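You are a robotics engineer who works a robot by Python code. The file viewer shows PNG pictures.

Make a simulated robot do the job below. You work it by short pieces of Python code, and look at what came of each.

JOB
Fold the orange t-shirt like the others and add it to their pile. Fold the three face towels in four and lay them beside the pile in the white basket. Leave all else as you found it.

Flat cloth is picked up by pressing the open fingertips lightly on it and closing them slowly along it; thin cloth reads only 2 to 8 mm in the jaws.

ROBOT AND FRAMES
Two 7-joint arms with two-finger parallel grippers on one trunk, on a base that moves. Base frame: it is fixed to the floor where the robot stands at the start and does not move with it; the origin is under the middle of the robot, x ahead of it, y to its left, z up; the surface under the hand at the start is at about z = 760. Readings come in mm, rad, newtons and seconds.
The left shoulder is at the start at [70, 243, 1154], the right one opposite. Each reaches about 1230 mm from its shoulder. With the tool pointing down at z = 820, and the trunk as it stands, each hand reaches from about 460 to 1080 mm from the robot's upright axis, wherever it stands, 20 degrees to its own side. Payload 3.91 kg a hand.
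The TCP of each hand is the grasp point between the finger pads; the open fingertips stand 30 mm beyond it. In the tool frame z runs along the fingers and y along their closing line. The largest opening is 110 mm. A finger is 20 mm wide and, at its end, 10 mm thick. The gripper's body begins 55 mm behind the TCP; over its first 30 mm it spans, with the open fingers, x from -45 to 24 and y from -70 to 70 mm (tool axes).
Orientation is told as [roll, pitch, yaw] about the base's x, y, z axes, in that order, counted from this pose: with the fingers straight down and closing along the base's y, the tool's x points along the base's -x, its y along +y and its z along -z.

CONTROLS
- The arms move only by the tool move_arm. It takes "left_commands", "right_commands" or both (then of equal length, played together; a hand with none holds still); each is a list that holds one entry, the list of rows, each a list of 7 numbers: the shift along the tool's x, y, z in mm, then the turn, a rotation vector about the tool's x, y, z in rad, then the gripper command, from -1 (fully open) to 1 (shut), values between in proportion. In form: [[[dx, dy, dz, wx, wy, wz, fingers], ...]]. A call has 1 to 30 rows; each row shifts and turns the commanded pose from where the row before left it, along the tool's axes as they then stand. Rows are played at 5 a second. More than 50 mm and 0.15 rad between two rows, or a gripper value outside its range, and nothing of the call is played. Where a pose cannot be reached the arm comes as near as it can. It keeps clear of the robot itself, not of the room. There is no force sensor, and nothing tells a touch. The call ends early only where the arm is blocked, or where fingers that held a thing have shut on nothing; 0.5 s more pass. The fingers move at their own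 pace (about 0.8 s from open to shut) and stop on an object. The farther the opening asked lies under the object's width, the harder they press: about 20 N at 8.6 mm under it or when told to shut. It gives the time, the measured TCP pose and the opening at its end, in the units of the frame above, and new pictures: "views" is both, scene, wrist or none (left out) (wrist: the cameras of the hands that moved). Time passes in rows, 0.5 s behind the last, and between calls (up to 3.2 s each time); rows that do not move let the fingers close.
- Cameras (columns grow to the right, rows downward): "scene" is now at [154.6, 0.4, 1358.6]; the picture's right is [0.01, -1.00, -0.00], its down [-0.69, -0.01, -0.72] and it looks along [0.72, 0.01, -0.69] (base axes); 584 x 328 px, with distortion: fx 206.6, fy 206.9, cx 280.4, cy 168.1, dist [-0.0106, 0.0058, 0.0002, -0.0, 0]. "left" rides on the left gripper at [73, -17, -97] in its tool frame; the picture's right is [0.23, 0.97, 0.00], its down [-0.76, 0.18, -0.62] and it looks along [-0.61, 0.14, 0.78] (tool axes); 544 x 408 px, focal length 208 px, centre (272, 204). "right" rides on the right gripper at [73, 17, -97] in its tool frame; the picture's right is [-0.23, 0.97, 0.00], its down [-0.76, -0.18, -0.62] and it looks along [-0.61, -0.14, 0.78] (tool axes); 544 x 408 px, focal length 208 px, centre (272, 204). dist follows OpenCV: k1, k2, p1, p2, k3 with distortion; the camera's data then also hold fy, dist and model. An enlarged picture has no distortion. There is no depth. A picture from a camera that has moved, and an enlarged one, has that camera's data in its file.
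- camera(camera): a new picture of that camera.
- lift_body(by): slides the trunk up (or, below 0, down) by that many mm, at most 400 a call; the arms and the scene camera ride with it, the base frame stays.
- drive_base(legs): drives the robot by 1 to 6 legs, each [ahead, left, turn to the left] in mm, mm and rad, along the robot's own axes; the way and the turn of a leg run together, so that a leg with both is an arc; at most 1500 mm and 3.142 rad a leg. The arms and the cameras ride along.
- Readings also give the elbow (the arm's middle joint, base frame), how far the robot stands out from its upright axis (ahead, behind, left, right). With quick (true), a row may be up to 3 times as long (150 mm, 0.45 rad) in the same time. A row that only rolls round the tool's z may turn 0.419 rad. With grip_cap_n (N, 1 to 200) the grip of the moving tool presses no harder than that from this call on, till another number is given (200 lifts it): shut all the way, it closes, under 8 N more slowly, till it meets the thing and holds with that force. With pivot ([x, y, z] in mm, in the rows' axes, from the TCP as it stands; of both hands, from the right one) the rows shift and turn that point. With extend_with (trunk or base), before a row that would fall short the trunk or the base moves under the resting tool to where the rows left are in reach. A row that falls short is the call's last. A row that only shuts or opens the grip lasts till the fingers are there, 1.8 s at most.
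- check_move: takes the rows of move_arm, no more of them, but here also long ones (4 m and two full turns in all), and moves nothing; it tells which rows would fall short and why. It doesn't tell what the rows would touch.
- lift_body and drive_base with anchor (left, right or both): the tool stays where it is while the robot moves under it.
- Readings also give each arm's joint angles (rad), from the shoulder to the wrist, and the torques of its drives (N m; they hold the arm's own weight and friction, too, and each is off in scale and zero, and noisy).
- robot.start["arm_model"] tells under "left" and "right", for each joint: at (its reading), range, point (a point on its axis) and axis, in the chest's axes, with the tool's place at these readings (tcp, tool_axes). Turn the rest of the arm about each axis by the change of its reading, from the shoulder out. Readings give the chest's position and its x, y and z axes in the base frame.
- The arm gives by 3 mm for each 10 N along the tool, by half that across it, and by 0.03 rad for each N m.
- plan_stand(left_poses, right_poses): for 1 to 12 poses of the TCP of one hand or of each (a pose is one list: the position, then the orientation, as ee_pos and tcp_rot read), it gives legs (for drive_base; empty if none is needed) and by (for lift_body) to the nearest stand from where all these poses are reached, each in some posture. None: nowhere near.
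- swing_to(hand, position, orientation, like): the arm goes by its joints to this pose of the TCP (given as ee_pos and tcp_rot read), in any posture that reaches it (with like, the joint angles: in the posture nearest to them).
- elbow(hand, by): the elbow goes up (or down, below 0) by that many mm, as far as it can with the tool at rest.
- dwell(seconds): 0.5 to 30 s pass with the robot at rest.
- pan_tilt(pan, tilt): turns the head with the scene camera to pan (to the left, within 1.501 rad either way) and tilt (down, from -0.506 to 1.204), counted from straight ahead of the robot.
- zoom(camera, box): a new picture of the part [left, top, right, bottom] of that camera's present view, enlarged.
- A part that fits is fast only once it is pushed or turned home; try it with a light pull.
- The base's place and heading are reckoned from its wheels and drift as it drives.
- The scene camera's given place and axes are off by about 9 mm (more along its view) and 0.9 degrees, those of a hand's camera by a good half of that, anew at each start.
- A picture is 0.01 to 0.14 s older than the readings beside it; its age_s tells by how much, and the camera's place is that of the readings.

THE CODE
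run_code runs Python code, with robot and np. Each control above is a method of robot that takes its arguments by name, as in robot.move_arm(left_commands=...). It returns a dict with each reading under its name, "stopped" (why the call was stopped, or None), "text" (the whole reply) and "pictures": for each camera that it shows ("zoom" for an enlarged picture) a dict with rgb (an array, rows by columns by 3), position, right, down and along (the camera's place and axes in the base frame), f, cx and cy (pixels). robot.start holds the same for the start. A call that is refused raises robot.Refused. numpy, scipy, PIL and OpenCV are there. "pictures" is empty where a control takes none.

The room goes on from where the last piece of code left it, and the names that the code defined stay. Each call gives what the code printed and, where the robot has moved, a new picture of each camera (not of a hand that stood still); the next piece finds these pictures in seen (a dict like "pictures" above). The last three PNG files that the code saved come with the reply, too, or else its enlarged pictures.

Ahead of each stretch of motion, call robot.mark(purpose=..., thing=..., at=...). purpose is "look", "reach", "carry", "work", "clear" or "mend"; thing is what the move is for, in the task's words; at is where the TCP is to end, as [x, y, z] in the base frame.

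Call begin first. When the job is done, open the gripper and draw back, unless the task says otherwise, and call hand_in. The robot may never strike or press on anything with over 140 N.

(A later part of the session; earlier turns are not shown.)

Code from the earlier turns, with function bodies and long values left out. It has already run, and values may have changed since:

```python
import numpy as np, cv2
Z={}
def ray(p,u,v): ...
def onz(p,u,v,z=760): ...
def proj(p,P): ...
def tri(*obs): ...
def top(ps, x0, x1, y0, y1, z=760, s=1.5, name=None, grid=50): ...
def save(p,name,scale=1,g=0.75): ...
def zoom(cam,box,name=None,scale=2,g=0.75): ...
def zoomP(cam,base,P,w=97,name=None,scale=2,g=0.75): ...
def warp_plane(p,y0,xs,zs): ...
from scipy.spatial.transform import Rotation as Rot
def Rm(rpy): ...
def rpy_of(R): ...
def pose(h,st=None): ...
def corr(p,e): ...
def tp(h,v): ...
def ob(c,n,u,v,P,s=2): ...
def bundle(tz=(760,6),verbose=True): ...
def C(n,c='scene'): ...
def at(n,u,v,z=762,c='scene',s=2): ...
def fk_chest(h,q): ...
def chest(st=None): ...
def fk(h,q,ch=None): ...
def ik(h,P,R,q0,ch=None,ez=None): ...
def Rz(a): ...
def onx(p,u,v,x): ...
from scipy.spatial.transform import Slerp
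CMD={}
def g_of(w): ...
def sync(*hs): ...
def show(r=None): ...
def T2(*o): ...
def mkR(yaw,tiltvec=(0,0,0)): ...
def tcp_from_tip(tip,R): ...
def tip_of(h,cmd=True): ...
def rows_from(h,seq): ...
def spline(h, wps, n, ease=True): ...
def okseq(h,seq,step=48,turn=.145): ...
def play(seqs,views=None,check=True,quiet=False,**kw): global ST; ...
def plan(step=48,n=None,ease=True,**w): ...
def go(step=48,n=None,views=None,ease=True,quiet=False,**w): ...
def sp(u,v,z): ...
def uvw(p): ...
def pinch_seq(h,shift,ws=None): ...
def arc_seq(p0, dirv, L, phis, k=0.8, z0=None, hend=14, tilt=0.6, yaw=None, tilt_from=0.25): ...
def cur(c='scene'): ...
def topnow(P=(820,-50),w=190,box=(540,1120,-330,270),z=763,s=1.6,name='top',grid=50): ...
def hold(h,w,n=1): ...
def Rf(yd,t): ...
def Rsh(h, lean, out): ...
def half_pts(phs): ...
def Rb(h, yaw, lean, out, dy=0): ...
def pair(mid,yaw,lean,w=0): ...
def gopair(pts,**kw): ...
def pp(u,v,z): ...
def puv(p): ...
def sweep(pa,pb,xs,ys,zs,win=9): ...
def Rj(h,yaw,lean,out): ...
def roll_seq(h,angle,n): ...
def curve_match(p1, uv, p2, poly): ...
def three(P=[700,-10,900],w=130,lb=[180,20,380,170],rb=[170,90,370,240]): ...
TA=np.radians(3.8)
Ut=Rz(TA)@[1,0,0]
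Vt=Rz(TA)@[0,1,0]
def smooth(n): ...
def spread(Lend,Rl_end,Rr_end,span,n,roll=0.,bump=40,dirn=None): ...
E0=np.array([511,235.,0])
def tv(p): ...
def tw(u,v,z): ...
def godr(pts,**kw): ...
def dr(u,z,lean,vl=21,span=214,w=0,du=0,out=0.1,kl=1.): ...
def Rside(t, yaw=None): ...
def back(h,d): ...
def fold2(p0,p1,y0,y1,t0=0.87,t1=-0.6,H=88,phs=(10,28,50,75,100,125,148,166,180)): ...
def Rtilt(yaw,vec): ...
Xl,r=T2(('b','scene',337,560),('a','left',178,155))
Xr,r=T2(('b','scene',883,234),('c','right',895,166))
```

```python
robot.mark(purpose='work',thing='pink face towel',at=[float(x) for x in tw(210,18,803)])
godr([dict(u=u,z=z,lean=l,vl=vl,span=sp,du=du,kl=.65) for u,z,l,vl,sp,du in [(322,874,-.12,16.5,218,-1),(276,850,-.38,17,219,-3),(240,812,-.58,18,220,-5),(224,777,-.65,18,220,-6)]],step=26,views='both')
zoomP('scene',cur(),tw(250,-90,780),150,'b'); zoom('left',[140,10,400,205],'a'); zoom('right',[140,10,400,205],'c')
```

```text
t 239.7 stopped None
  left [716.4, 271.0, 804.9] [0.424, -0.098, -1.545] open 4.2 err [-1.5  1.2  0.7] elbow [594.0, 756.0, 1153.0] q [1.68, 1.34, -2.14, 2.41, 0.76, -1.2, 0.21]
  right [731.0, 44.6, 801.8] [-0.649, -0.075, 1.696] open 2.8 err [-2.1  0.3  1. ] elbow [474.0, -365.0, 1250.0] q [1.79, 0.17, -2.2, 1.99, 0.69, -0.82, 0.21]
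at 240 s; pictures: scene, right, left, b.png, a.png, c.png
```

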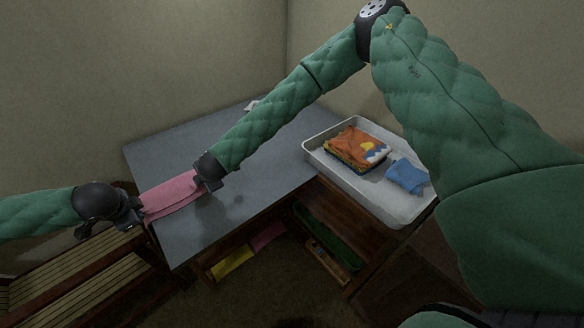

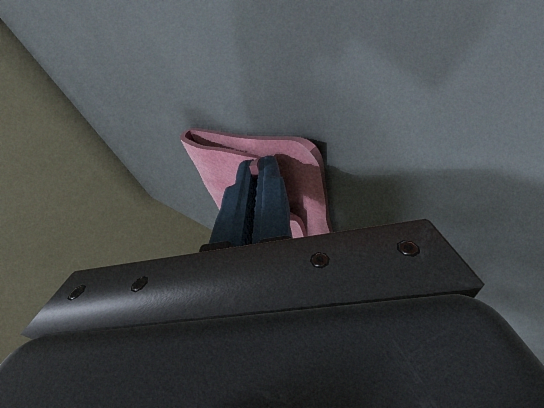

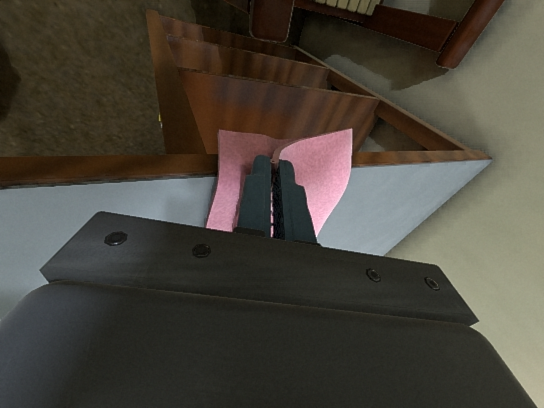

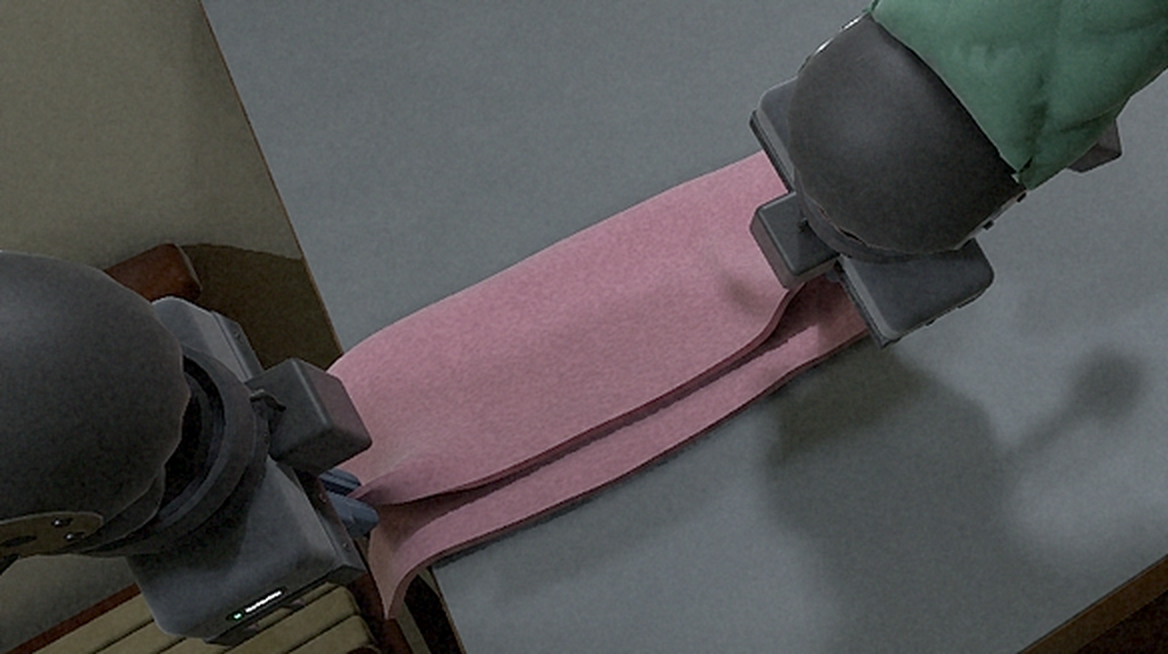

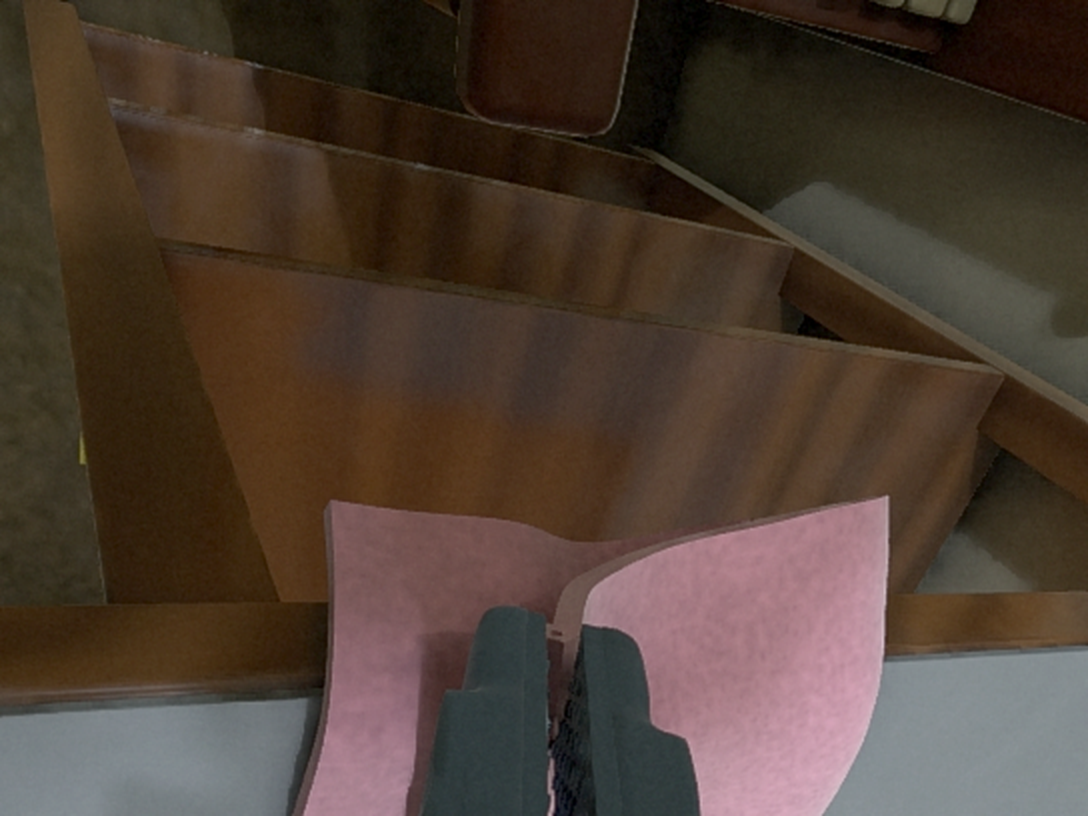

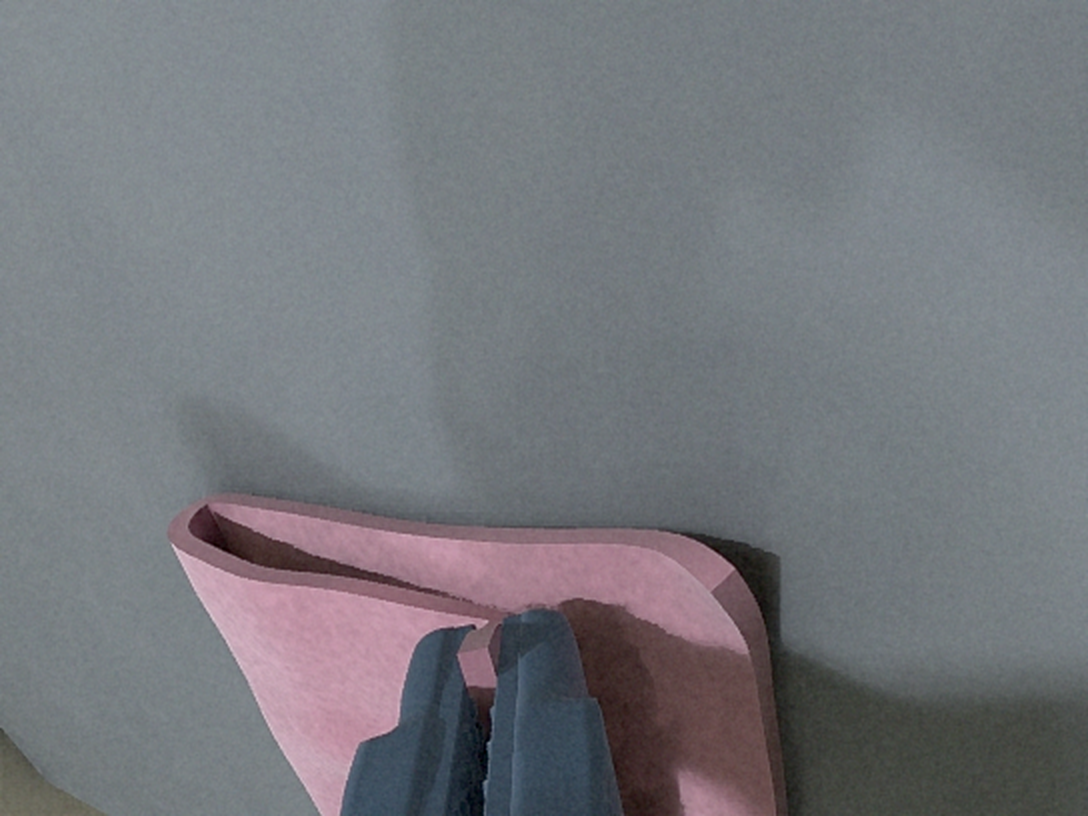

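```python
print('top',[tv(at('b',*uv,770)) for uv in [(450,490),(520,465),(600,426),(700,375),(760,336)]])
print('bot',[tv(at('b',*uv,764)) for uv in [(440,557),(530,516),(620,478),(720,418),(800,368),(860,335)]])
print('nose',[tv(at('b',*uv,770)) for uv in [(350,352),(450,298),(560,243),(660,195),(755,155)]])
print('R side: nose',tv(at('c',178,530,768,'right')),'bottom edge',[tv(at('c',*uv,763,'right')) for uv in [(220,503),(400,530),(640,543),(775,720)]],'top edge',[tv(at('c',*uv,771,'right')) for uv in [(260,580),(400,602),(490,620)]])
print('L side',[tv(at('a',*uv,763,'left')) for uv in [(330,700),(305,810),(880,670),(830,810)]])
```

```text
top [array([211. , -17.5, 770. ]), array([205.2, -44.6, 770. ]), array([203.8, -78.3, 770. ]), array([ 203.1, -122.7,  770. ]), array([ 207.4, -152.5,  770. ])]
bot [array([185.7,  -3.9, 764. ]), array([182.3, -39.4, 764. ]), array([177.2, -75.6, 764. ]), array([ 180.3, -121.1,  764. ]), array([ 184., -160.,  764.]), array([ 184.5, -189.4,  764. ])]
nose [array([314.8,  -2.8, 770. ]), array([319.1, -47.4, 770. ]), array([321.3, -98.8, 770. ]), array([ 322., -148.,  770.]), array([ 318.9, -195.7,  770. ])]
R side: nose [ 322.6 -209.8  768. ] bottom edge [array([ 309., -215.,  763.]), array([ 254. , -215.1,  763. ]), array([ 202.6, -219. ,  763. ]), array([ 183. , -191.6,  763. ])] top edge [array([ 293.9, -203.5,  771. ]), array([ 251. , -205.7,  771. ]), array([ 229.5, -206. ,  771. ])]
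L side [array([187.9,   6.3, 763. ]), array([184.7, -20.5, 763. ]), array([316.4,   4.9, 763. ]), array([330.6, -45. , 763. ])]
at 240 s; pictures: none, as the robot has not moved
```

```python
robot.mark(purpose='work',thing='pink face towel',at=[float(x) for x in tw(190,18,803)])
godr([dict(u=u,z=z,lean=l,vl=vl,span=sp,du=du,kl=.65) for u,z,l,vl,sp,du in [(213,779,-.66,18,222,-6),(204,776,-.68,18,223,-5)]],step=8,views='both')
zoomP('scene',cur(),tw(250,-90,780),150,'b'); zoom('left',[140,60,400,255],'a'); zoom('right',[140,60,400,255],'c')
```

```text
t 241.1 stopped None
  left [696.4, 269.0, 803.5] [0.44, -0.091, -1.545] open 4.2 err [-1.5  0.5  0.5] elbow [595.0, 754.0, 1149.0] q [1.66, 1.33, -2.14, 2.45, 0.72, -1.24, 0.26]
  right [710.2, 40.3, 799.5] [-0.681, -0.077, 1.698] open 2.8 err [-1.9  0.4  0.3] elbow [468.0, -378.0, 1241.0] q [1.77, 0.19, -2.2, 2.04, 0.6, -0.86, 0.26]
at 242 s; pictures: scene, right, left, b.png, a.png, c.png
```

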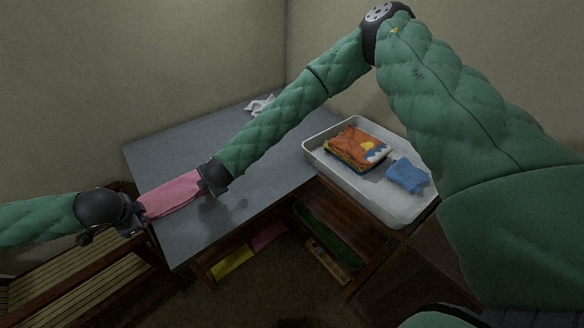

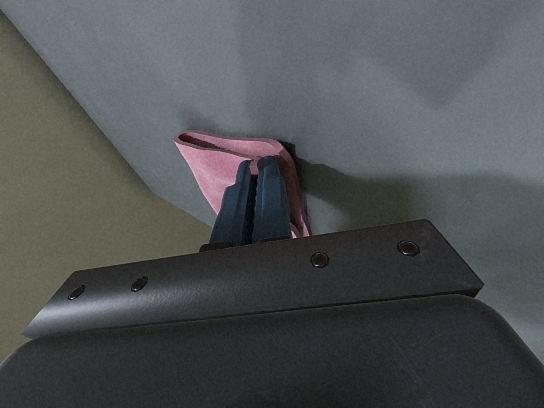

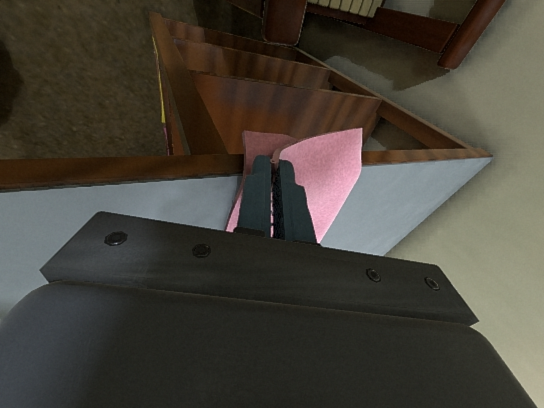

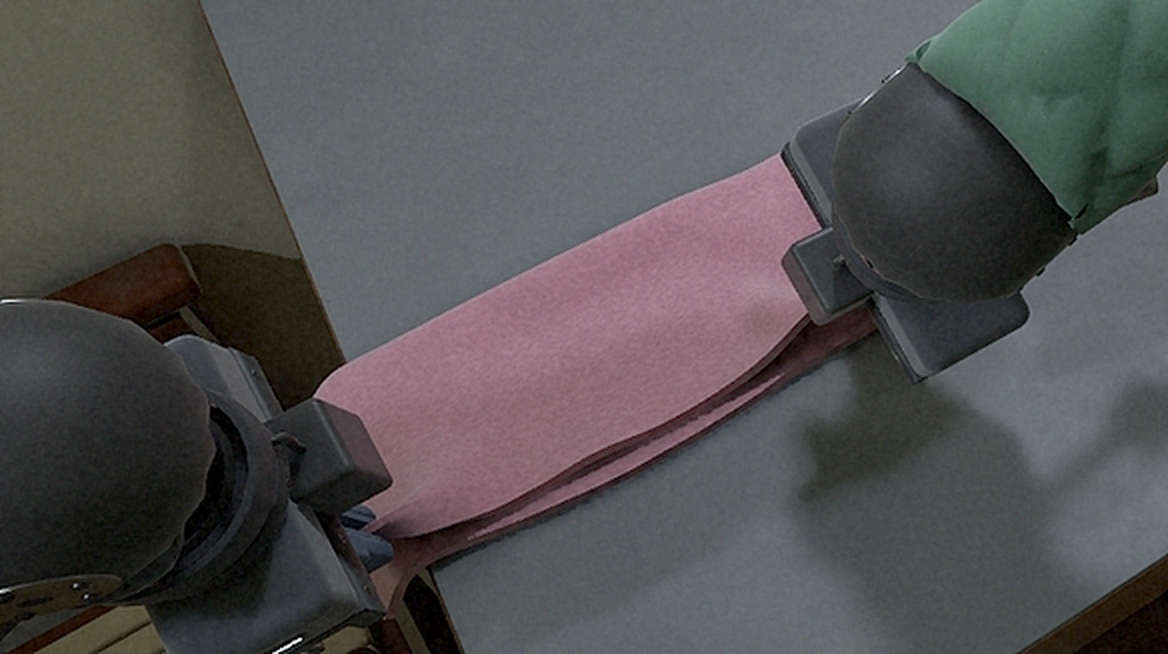

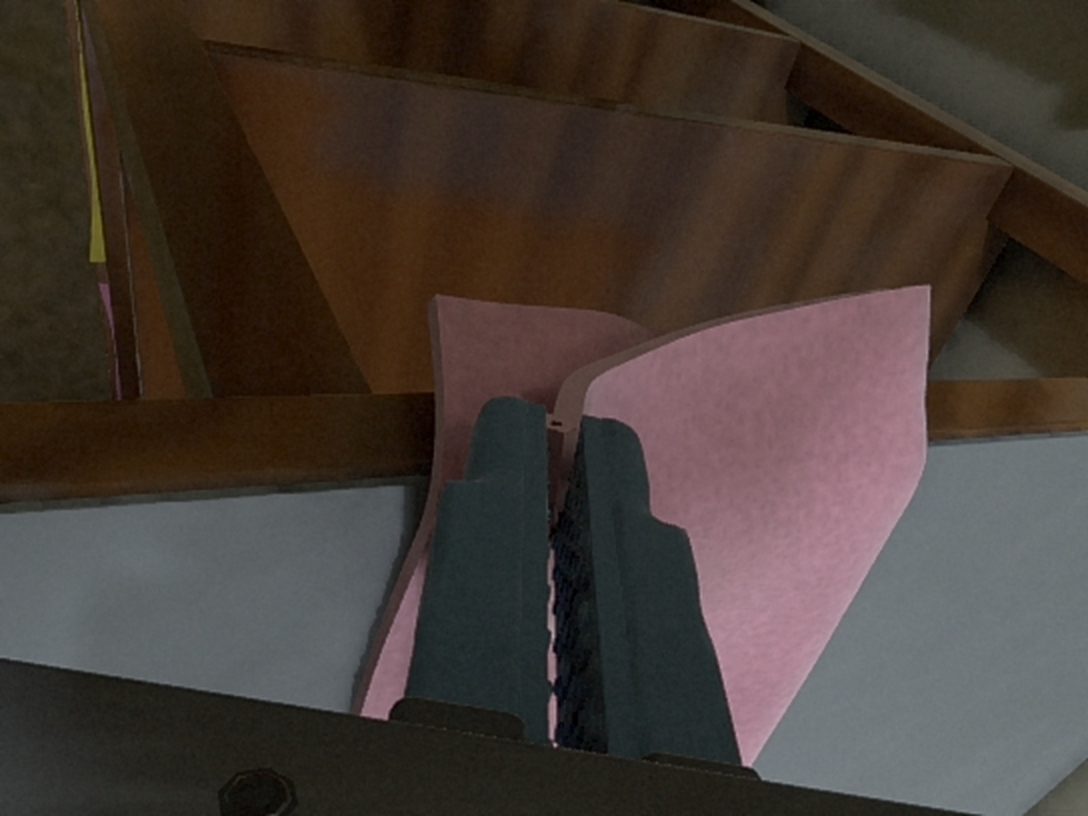

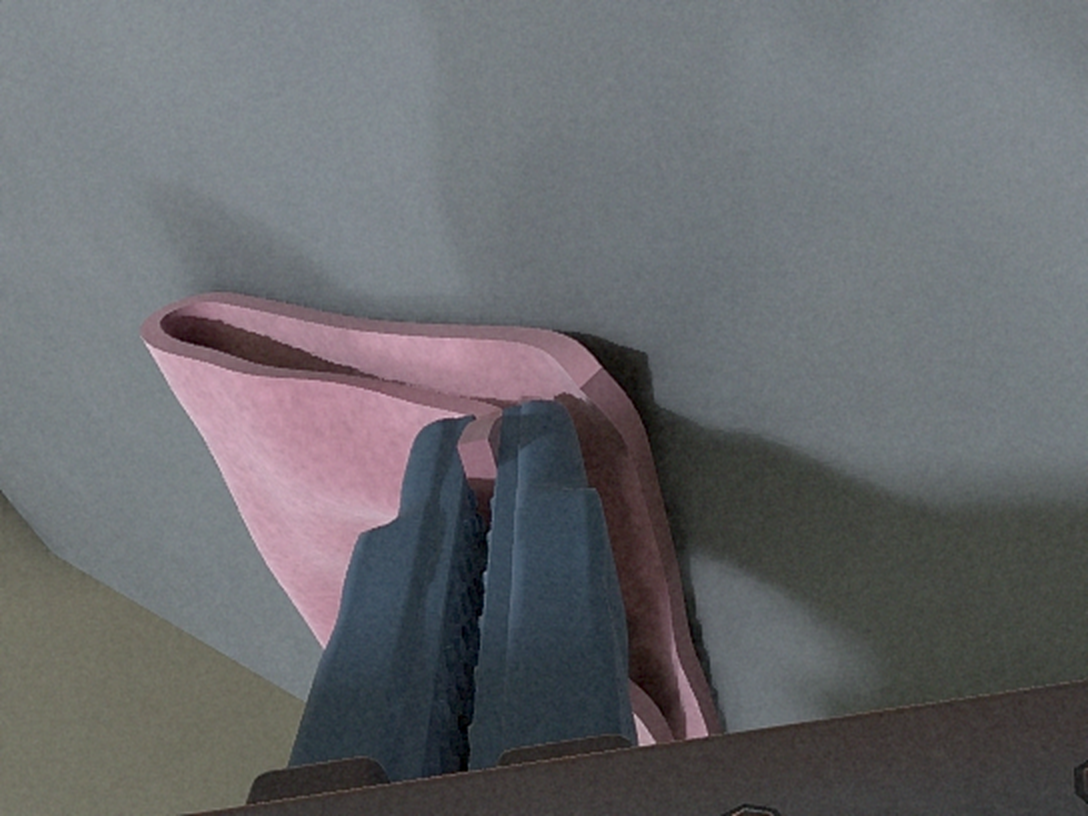

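```python
robot.mark(purpose='clear',thing='pink face towel',at=[float(x) for x in tw(150,18,850)])
play({'left':hold('left',17,2),'right':hold('right',17,2)},quiet=True)
Rl=CMD['left'][1]; Rr=CMD['right'][1]
sl=Slerp([0,1],Rot.from_matrix(np.array([Rl,Rside(0.87)])))
sr=Slerp([0,1],Rot.from_matrix(np.array([Rr,Rside(0.25)])))
robot.mark(purpose='reach',thing='pink face towel',at=[float(x) for x in tcp_from_tip(tw(250,72,772),Rside(0.87))])
go(left=[(back('left',22),Rl,17),(back('left',48)+Vt*8,sl(0.08).as_matrix(),24),(tw(212,66,818),sl(0.5).as_matrix(),46),(tw(250,74,774),Rside(0.87),62)],
   right=[(back('right',22),Rr,17),(back('right',50),sr(0.06).as_matrix(),22),(tw(180,-320,865),sr(0.5).as_matrix(),32),(tw(200,-440,880),Rside(0.25),38)],views='both')
zoomP('scene',cur(),tw(250,-90,770),130,'b'); zoom('left',[140,40,400,235],'a'); zoom('right',[284,40,544,235],'c')
```

```text
t 252.1 stopped None
  left [753.0, 349.2, 793.6] [-0.867, 0.0, 0.068] open 63.0 err [-1.   0.9  0.3] elbow [452.0, 848.0, 1134.0] q [1.66, 1.65, -2.16, 2.12, 2.15, -0.52, 0.41]
  right [737.4, -182.2, 910.3] [-0.25, 0.002, 0.066] open 37.8 err [-1.8  1.2  1.2] elbow [390.0, -459.0, 1284.0] q [1.86, 0.4, -2.04, 1.79, 1.58, -1.36, 0.84]
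at 252 s; pictures: scene, right, left, b.png, a.png, c.png
```

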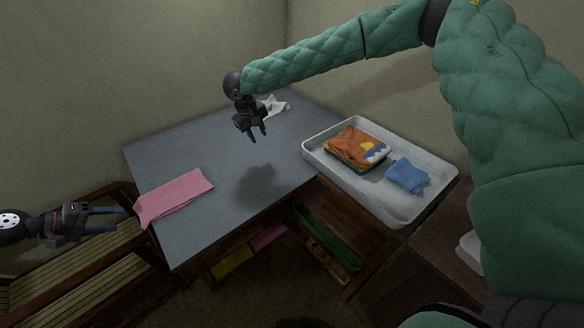

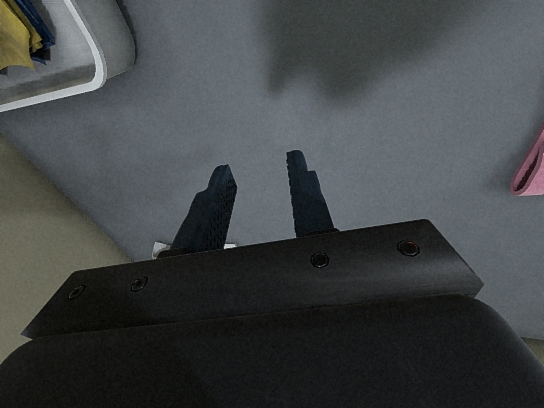

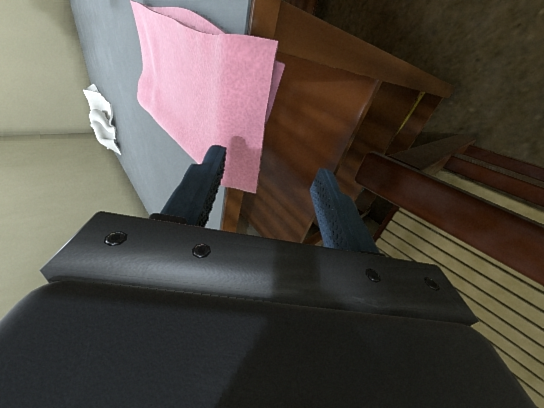

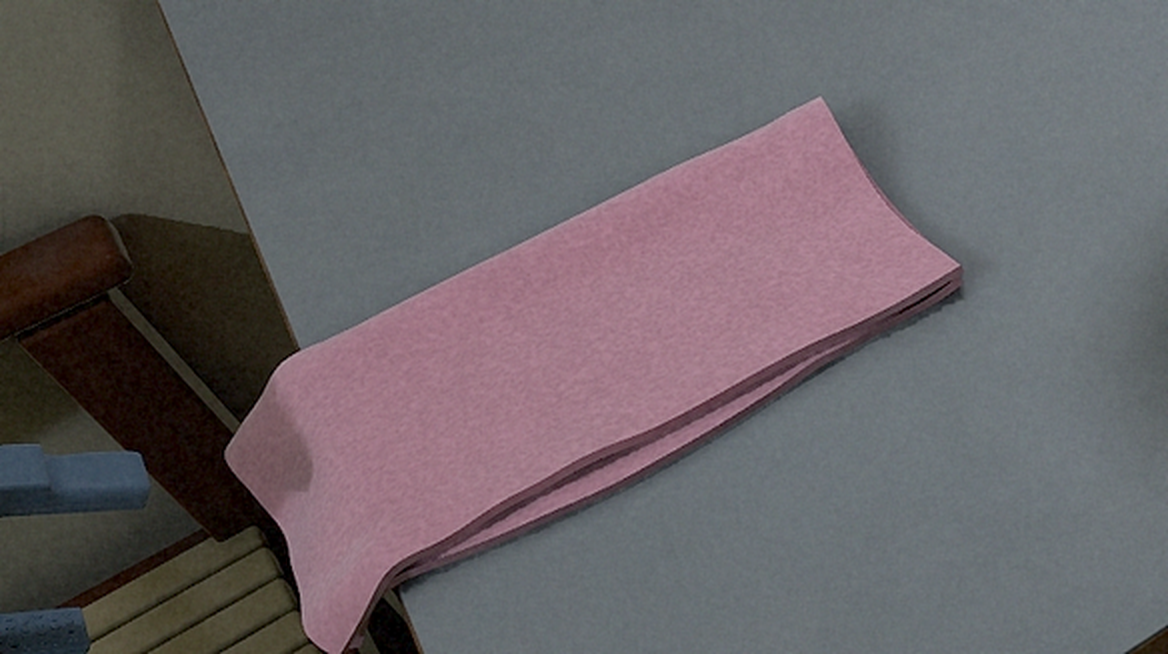

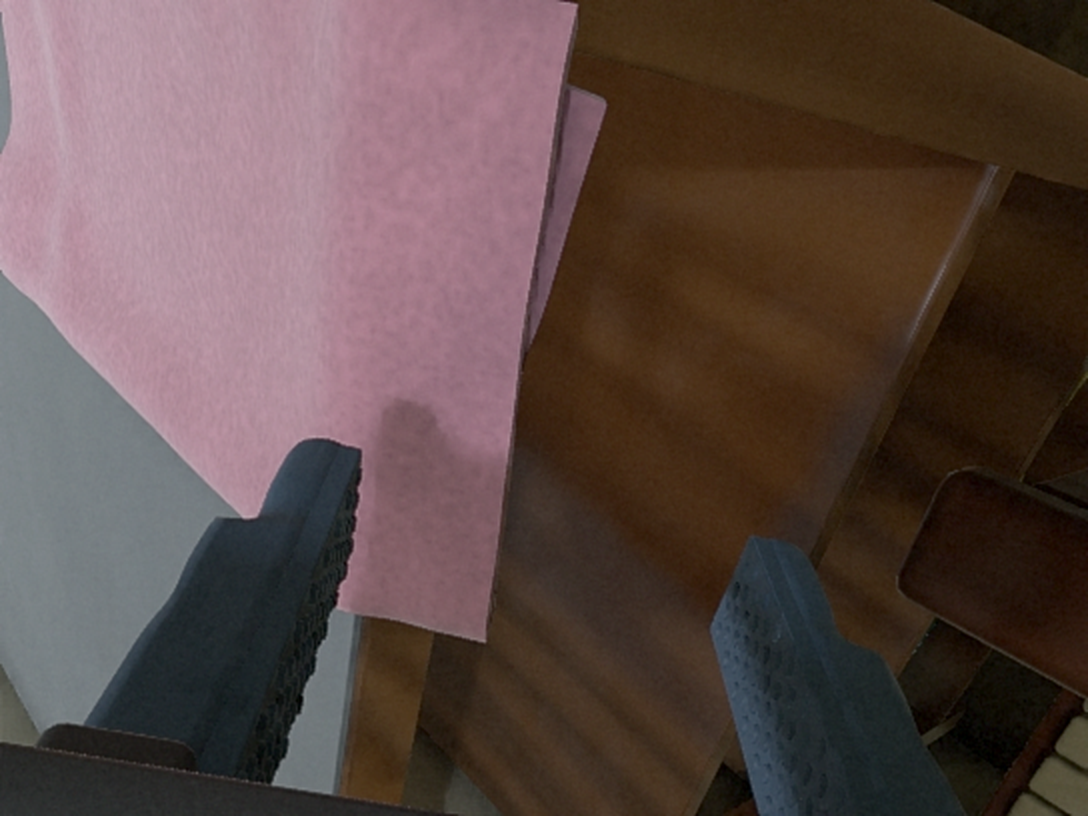

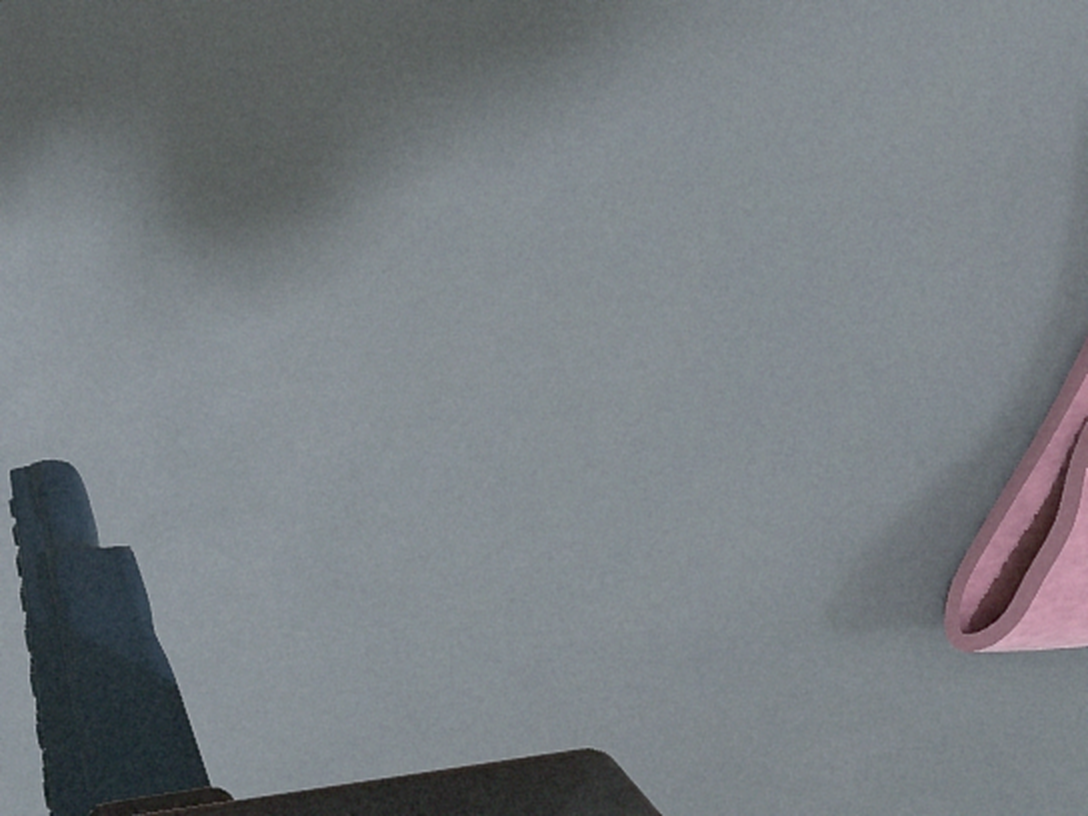

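```python
X,r=T2(('b','scene',226,457),('a','left',486,641)); print('far',tv(X),r)
print('right end',tv(at('b',821,97,775)),tv(at('b',960,267,772)),tv(at('b',890,210,768)))
print('nose',[tv(at('b',*uv,770)) for uv in [(300,350),(450,280),(600,205),(750,135)]])
zoomP('scene',cur(),tw(240,10,750),100,'b'); zoom('left',[170,20,370,170],'a')
```

```text
far [301.1  40.1 747.4] [1.8, 1.8]
right end [ 309.2 -216.1  775. ] [ 185.8 -221.7  772. ] [ 235.9 -213.1  768. ]
nose [array([310.8,  -0.3, 770. ]), array([310.2, -56.9, 770. ]), array([ 312.5, -118.3,  770. ]), array([ 312. , -183.3,  770. ])]
at 252 s; pictures: b.png, a.png
```

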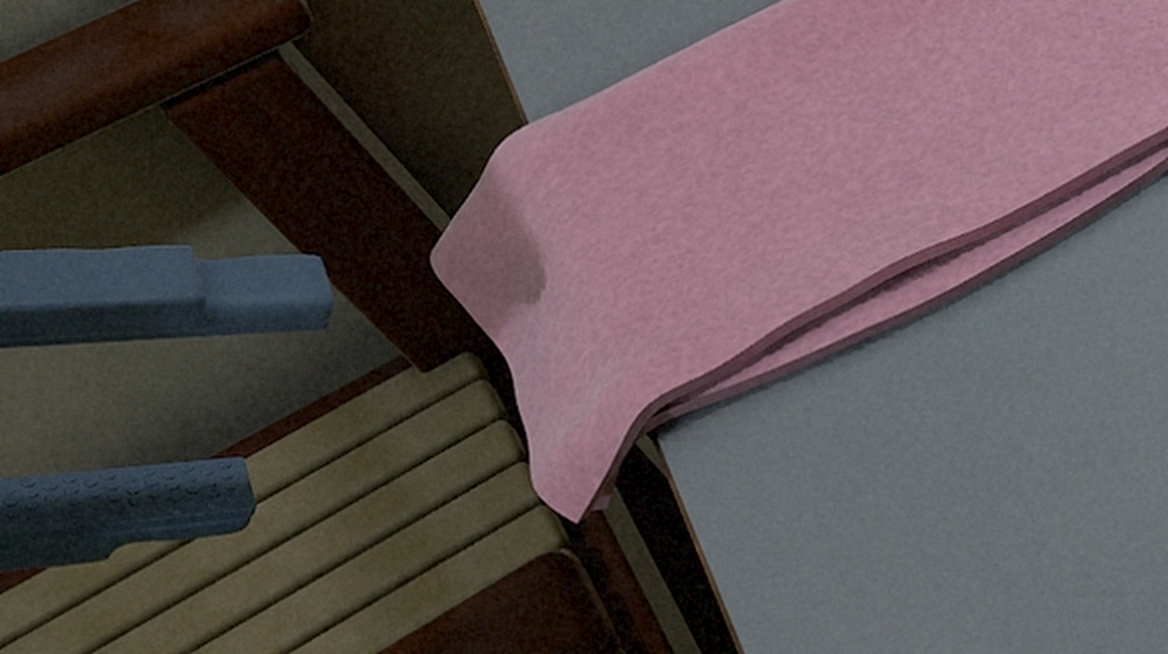

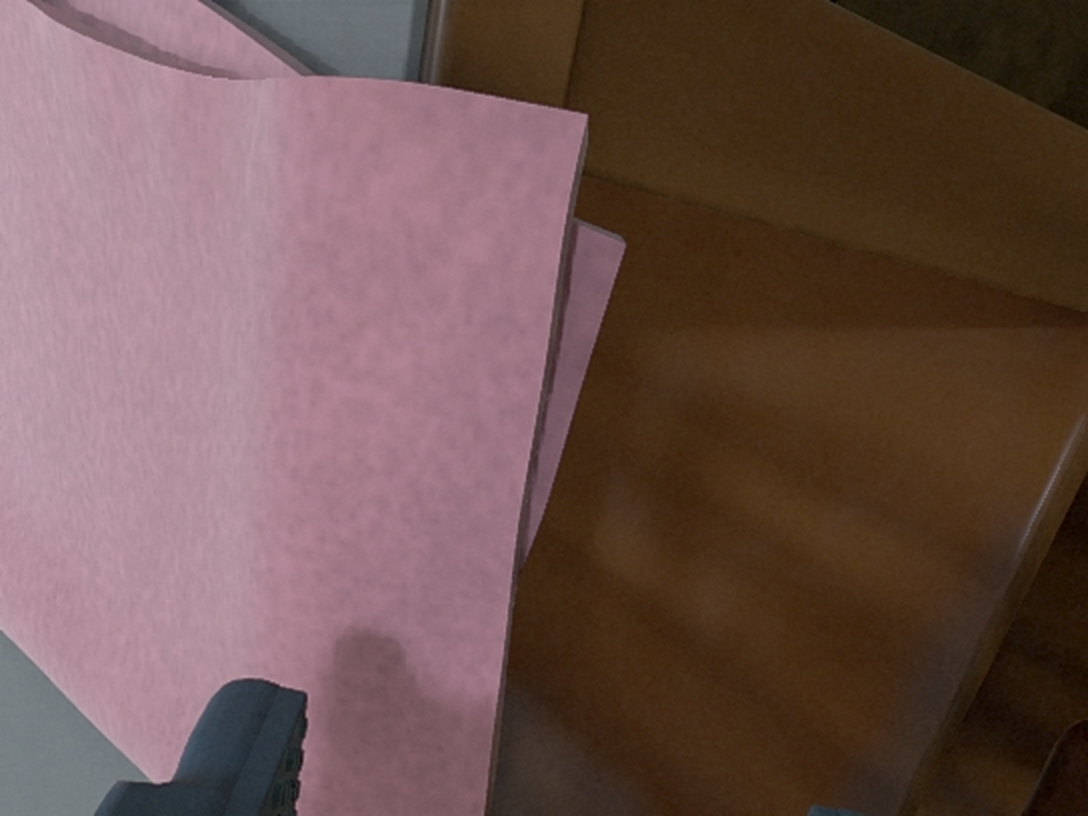

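```python
X,r=T2(('b','scene',578,522),('a','left',587,114)); print('near top',tv(X),r)
X,r=T2(('b','scene',603,511),('a','left',626,243)); print('near bottom',tv(X),r)
# middle of the end: intersect left-camera rays with plane u=245
def on_u(n,c,px,py,u):
    o,d=ray(C(n,c),px/2,py/2); t=(u-(o-E0)@Ut)/(d@Ut); return tv(o+t*d)
for py,px in [(450,535),(570,522),(700,502),(810,490)]:
    print([on_u('a','left',px,py,u) for u in (220,235,250,265)])
S=Z['b']
for uv in [(531,480),(522,420),(508,365),(470,310)]:
    o,d=ray(C('b'),uv[0]/2,uv[1]/2); print([tv(o+d*(z-o[2])/d[2]) for z in (735,745,755)])
```

```text
near top [180.3  27.4 749.2] [0.0, 0.0]
near bottom [192.6  24.4 734.2] [0.4, 0.4]
[array([220. ,  27.5, 746.2]), array([235. , -22. , 701.1]), array([250. , -71.5, 656. ]), array([ 265. , -121.1,  611. ])]
[array([220. ,  68.7, 782. ]), array([235. ,  34.4, 750.1]), array([250. ,   0.1, 718.2]), array([265. , -34.3, 686.2])]
[array([220. ,  94.7, 805.2]), array([235. ,  69.9, 781.8]), array([250. ,  45.2, 758.4]), array([265. ,  20.4, 735.1])]
[array([220. , 109.3, 817.8]), array([235. ,  89.9, 799. ]), array([250. ,  70.5, 780.3]), array([265. ,  51.1, 761.5])]
[array([214.3,  37.8, 735. ]), array([205.5,  35.3, 745. ]), array([196.8,  32.8, 755. ])]
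[array([236.2,  35. , 735. ]), array([227.2,  32.6, 745. ]), array([218.1,  30.1, 755. ])]
[array([258.2,  33.7, 735. ]), array([248.8,  31.3, 745. ]), array([239.4,  28.8, 755. ])]
[array([285.5,  38. , 735. ]), array([275.6,  35.5, 745. ]), array([265.7,  33. , 755. ])]
at 252 s; pictures: none, as the robot has not moved
```

```python
R=Rside(0.87)
robot.mark(purpose='reach',thing='pink face towel',at=[float(x) for x in tcp_from_tip(tw(247,8.5,763),R)])
go(left=[(tw(248,42,754),R,76),(tw(247,16,751),R,76),(tw(247,-1,752),R,74)],step=24,quiet=True)
sq=[(tcp_from_tip(tw(247,v,z),R),R,w) for v,z,w in [(0.5,754.5,62),(2,757,50),(4,759,40),(6,761,30),(7.5,762.5,21),(8.5,763,13),(8.5,763,0),(8.5,763,0)]]
play({'left':sq},views='both')
zoomP('scene',cur(),tw(250,-70,770),140,'b'); zoom('left',[140,40,400,235],'a')
```

```text
t 255.5 stopped None
  left [754.2, 283.6, 783.3] [-0.874, 0.002, 0.066] open 7.6 err [-1.2  0.9  1. ] elbow [513.0, 816.0, 1138.0] q [1.62, 1.52, -2.15, 2.13, 2.07, -0.4, 0.55]
  right [737.3, -182.2, 910.3] [-0.25, 0.002, 0.066] open 37.8 err [-1.9  1.2  1.2] elbow [390.0, -459.0, 1284.0] q [1.86, 0.4, -2.04, 1.79, 1.58, -1.36, 0.84]
at 256 s; pictures: scene, left, b.png, a.png
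```

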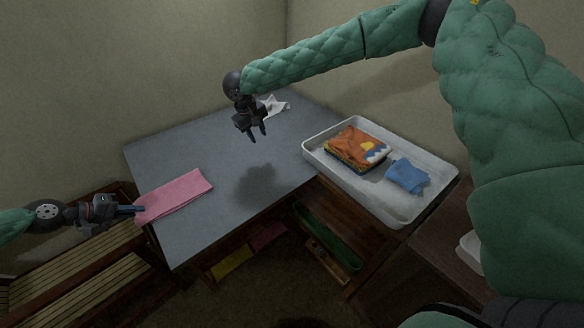

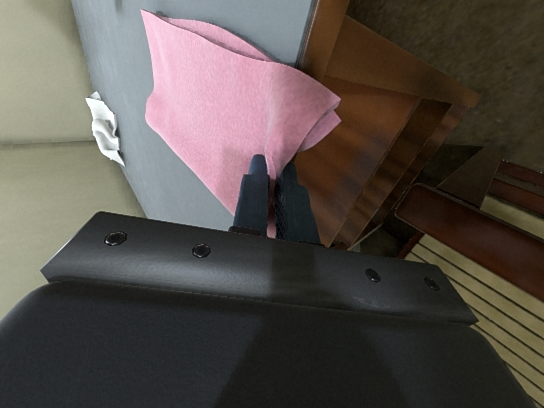

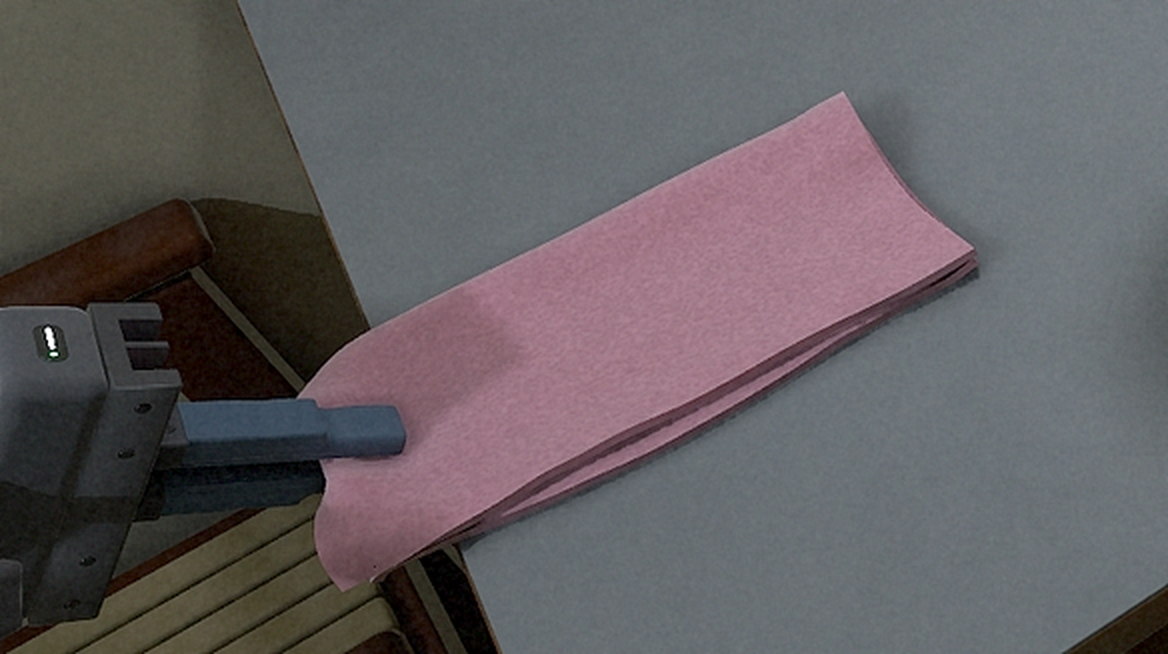

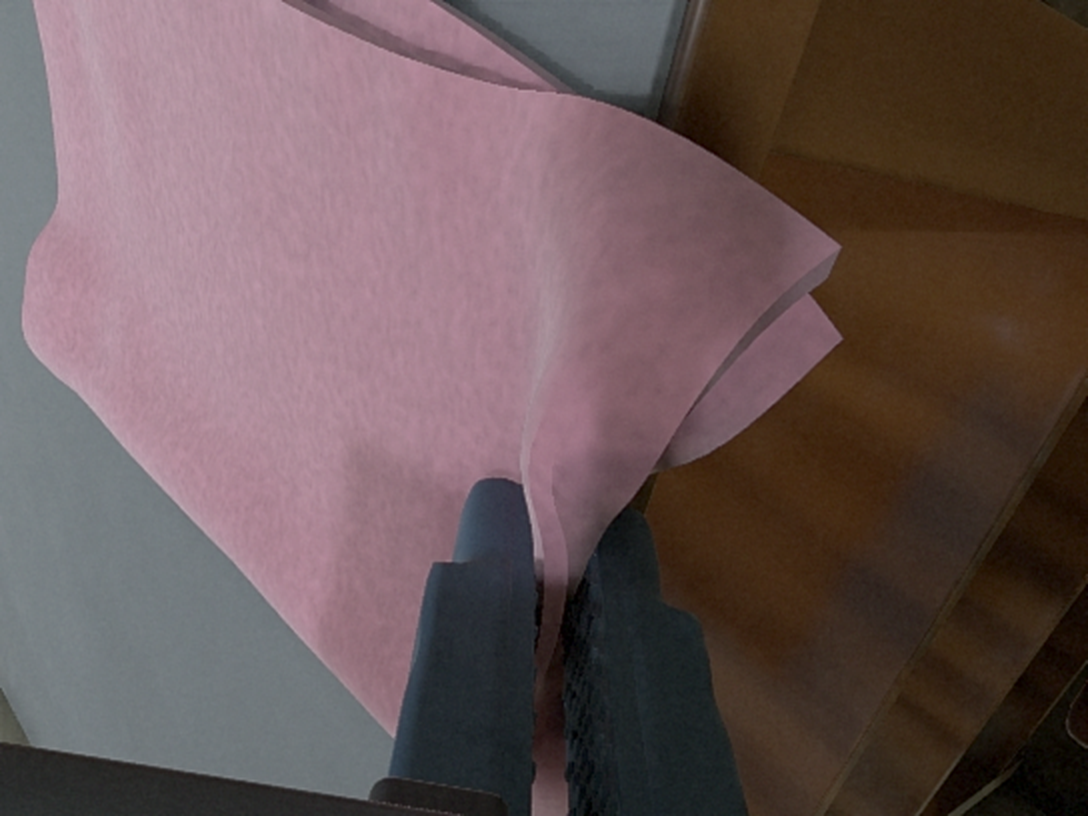

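```python
p0=tw(247,8.5,763); p1=tw(249,-166,782)
robot.mark(purpose='work',thing='pink face towel',at=[float(x) for x in tcp_from_tip(p1,Rside(-0.6))])
go(left=fold2(p0,p1,TA,TA),right=[(tw(205,-500,890),Rside(0.2),38)],step=26,views='both')
zoomP('scene',cur(),tw(250,-140,780),110,'b'); zoom('left',[140,40,400,235],'a')
```

```text
t 259.1 stopped None
  left [769.5, 69.5, 808.4] [0.593, -0.002, 0.066] open 7.6 err [-2.1  0.5  1.6] elbow [764.0, 398.0, 1229.0] q [1.78, 0.57, -2.2, 1.85, 1.68, -1.62, 1.7]
  right [746.1, -244.2, 920.4] [-0.197, 0.003, 0.068] open 37.8 err [-2.2  0.2  1. ] elbow [358.0, -489.0, 1281.0] q [1.86, 0.48, -2.03, 1.75, 1.61, -1.34, 0.71]
at 259 s; pictures: scene, right, left, b.png, a.png
```

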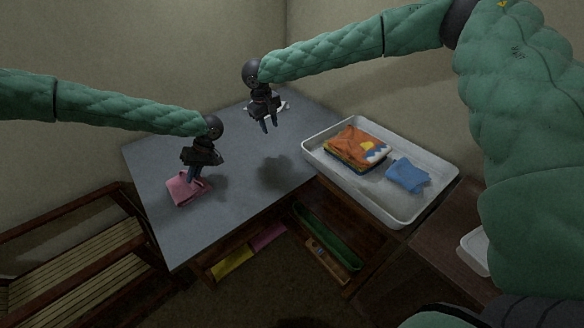

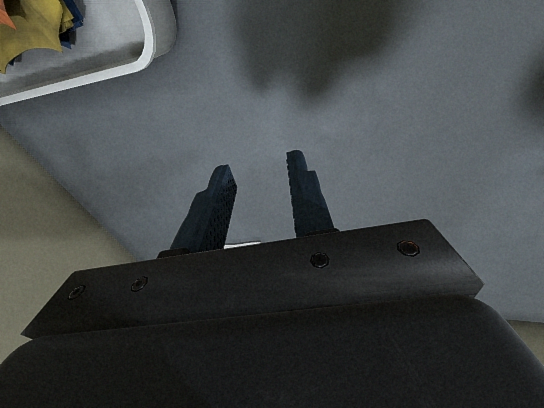

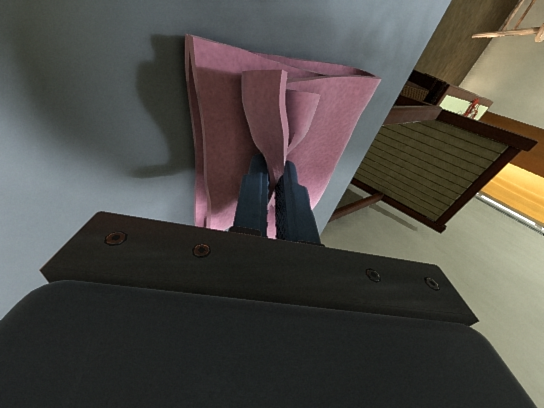

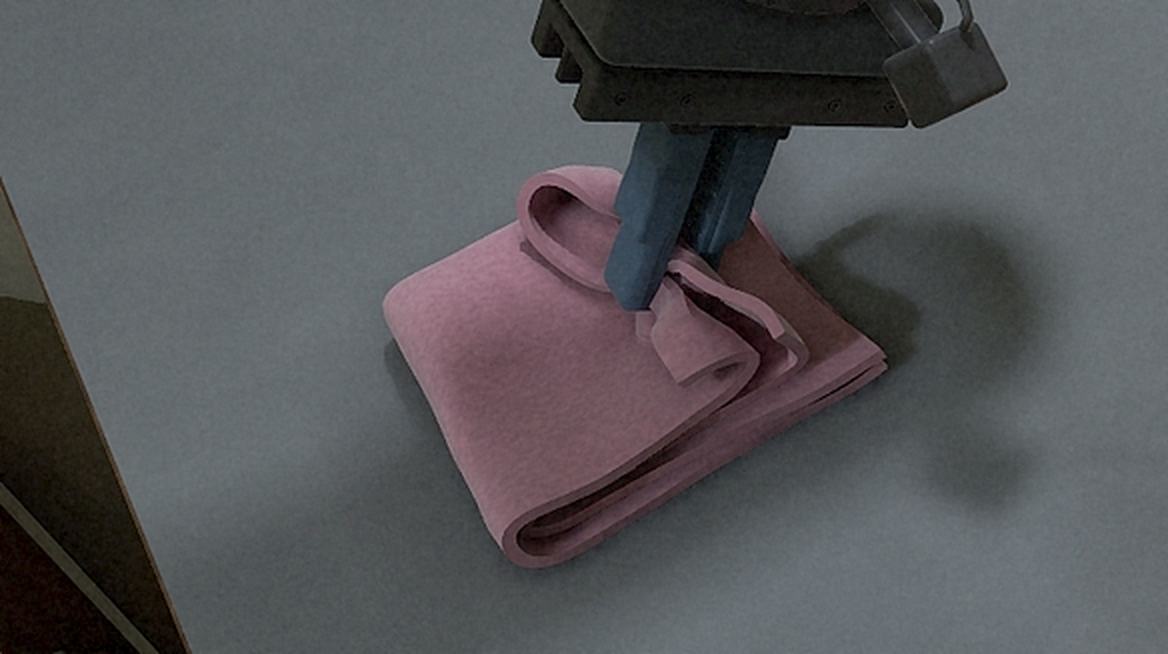

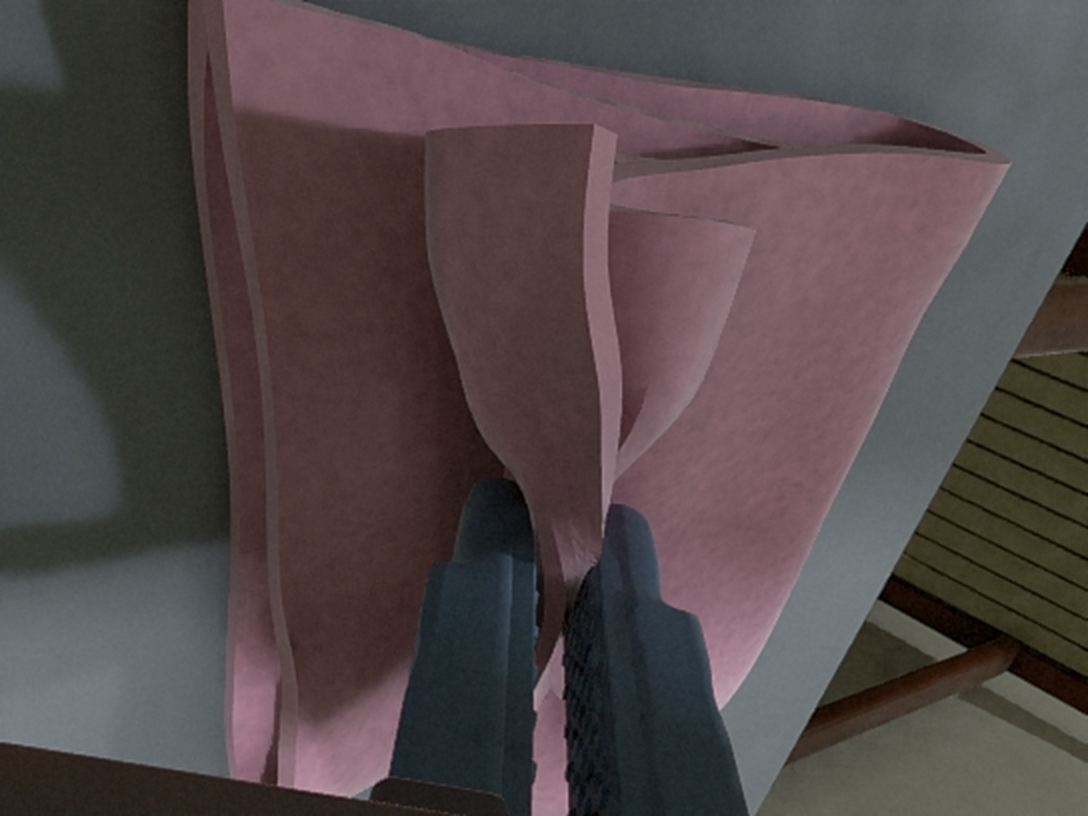

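```python
X,r=T2(('b','scene',503,546),('a','left',1011,164)); print('nose near',tv(X),r)
print('nose',[tv(at('b',*uv,775)) for uv in [(503,546),(440,425),(385,310)]])
print('right end',tv(at('b',886,355,770)),tv(at('b',755,213,775)),tv(at('b',800,275,768)))
X,r=T2(('b','scene',680,383),('a','left',754,231)); print('outer corner',tv(X),r)
X,r=T2(('b','scene',779,337),('a','left',597,126)); print('inner corner',tv(X),r)
print('near side bottom',[tv(at('b',*uv,761)) for uv in [(540,568),(650,520),(780,437),(887,371)]])
print('near side top',[tv(at('b',*uv,778)) for uv in [(560,497),(650,452),(720,405)]])
print('far side',[tv(at('b',*uv,780)) for uv in [(400,280),(460,248),(515,218)]])
```

```text
nose near [180.4 -89.3 782.9] [1.4, 1.4]
nose [array([185.7, -89.4, 775. ]), array([245.6, -89.6, 775. ]), array([307.1, -91.1, 775. ])]
right end [ 184.9 -218.8  770. ] [ 269.7 -209.9  775. ] [ 238.9 -211.3  768. ]
outer corner [ 194.  -157.3  795.4] [0.1, 0.1]
inner corner [ 185.9 -189.8  801.6] [0.1, 0.1]
near side bottom [array([182.3, -94.9, 761. ]), array([ 178. , -129.7,  761. ]), array([ 182.8, -176.8,  761. ]), array([ 186.1, -217.4,  761. ])]
near side top [array([ 190. , -110.3,  778. ]), array([ 189.1, -139.6,  778. ]), array([ 192.9, -165.1,  778. ])]
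far side [array([312.1, -99.7, 780. ]), array([ 313.9, -121.1,  780. ]), array([ 315.8, -141.2,  780. ])]
at 259 s; pictures: none, as the robot has not moved
```

```python
robot.mark(purpose='work',thing='pink face towel',at=[float(x) for x in tcp_from_tip(tw(249,-173,783),Rside(-0.95))])
go(left=[(tw(249,-170,784),Rside(-0.78),0),(tw(249,-173,784),Rside(-0.95),0)],step=20,views='both')
zoomP('scene',cur(),tw(250,-140,780),110,'b'); zoom('left',[140,40,400,235],'a')
```

```text
t 260.2 stopped None
  left [770.3, 55.5, 802.3] [0.946, 0.003, 0.068] open 7.6 err [-2.2  1.   0.8] elbow [765.0, 309.0, 1220.0] q [1.75, 0.41, -2.28, 1.7, 1.79, -1.86, 1.69]
  right [746.0, -244.9, 920.7] [-0.197, 0.003, 0.068] open 37.8 err [-2.3 -0.5  1.3] elbow [357.0, -489.0, 1281.0] q [1.86, 0.48, -2.03, 1.75, 1.61, -1.34, 0.71]
at 260 s; pictures: scene, left, b.png, a.png
```

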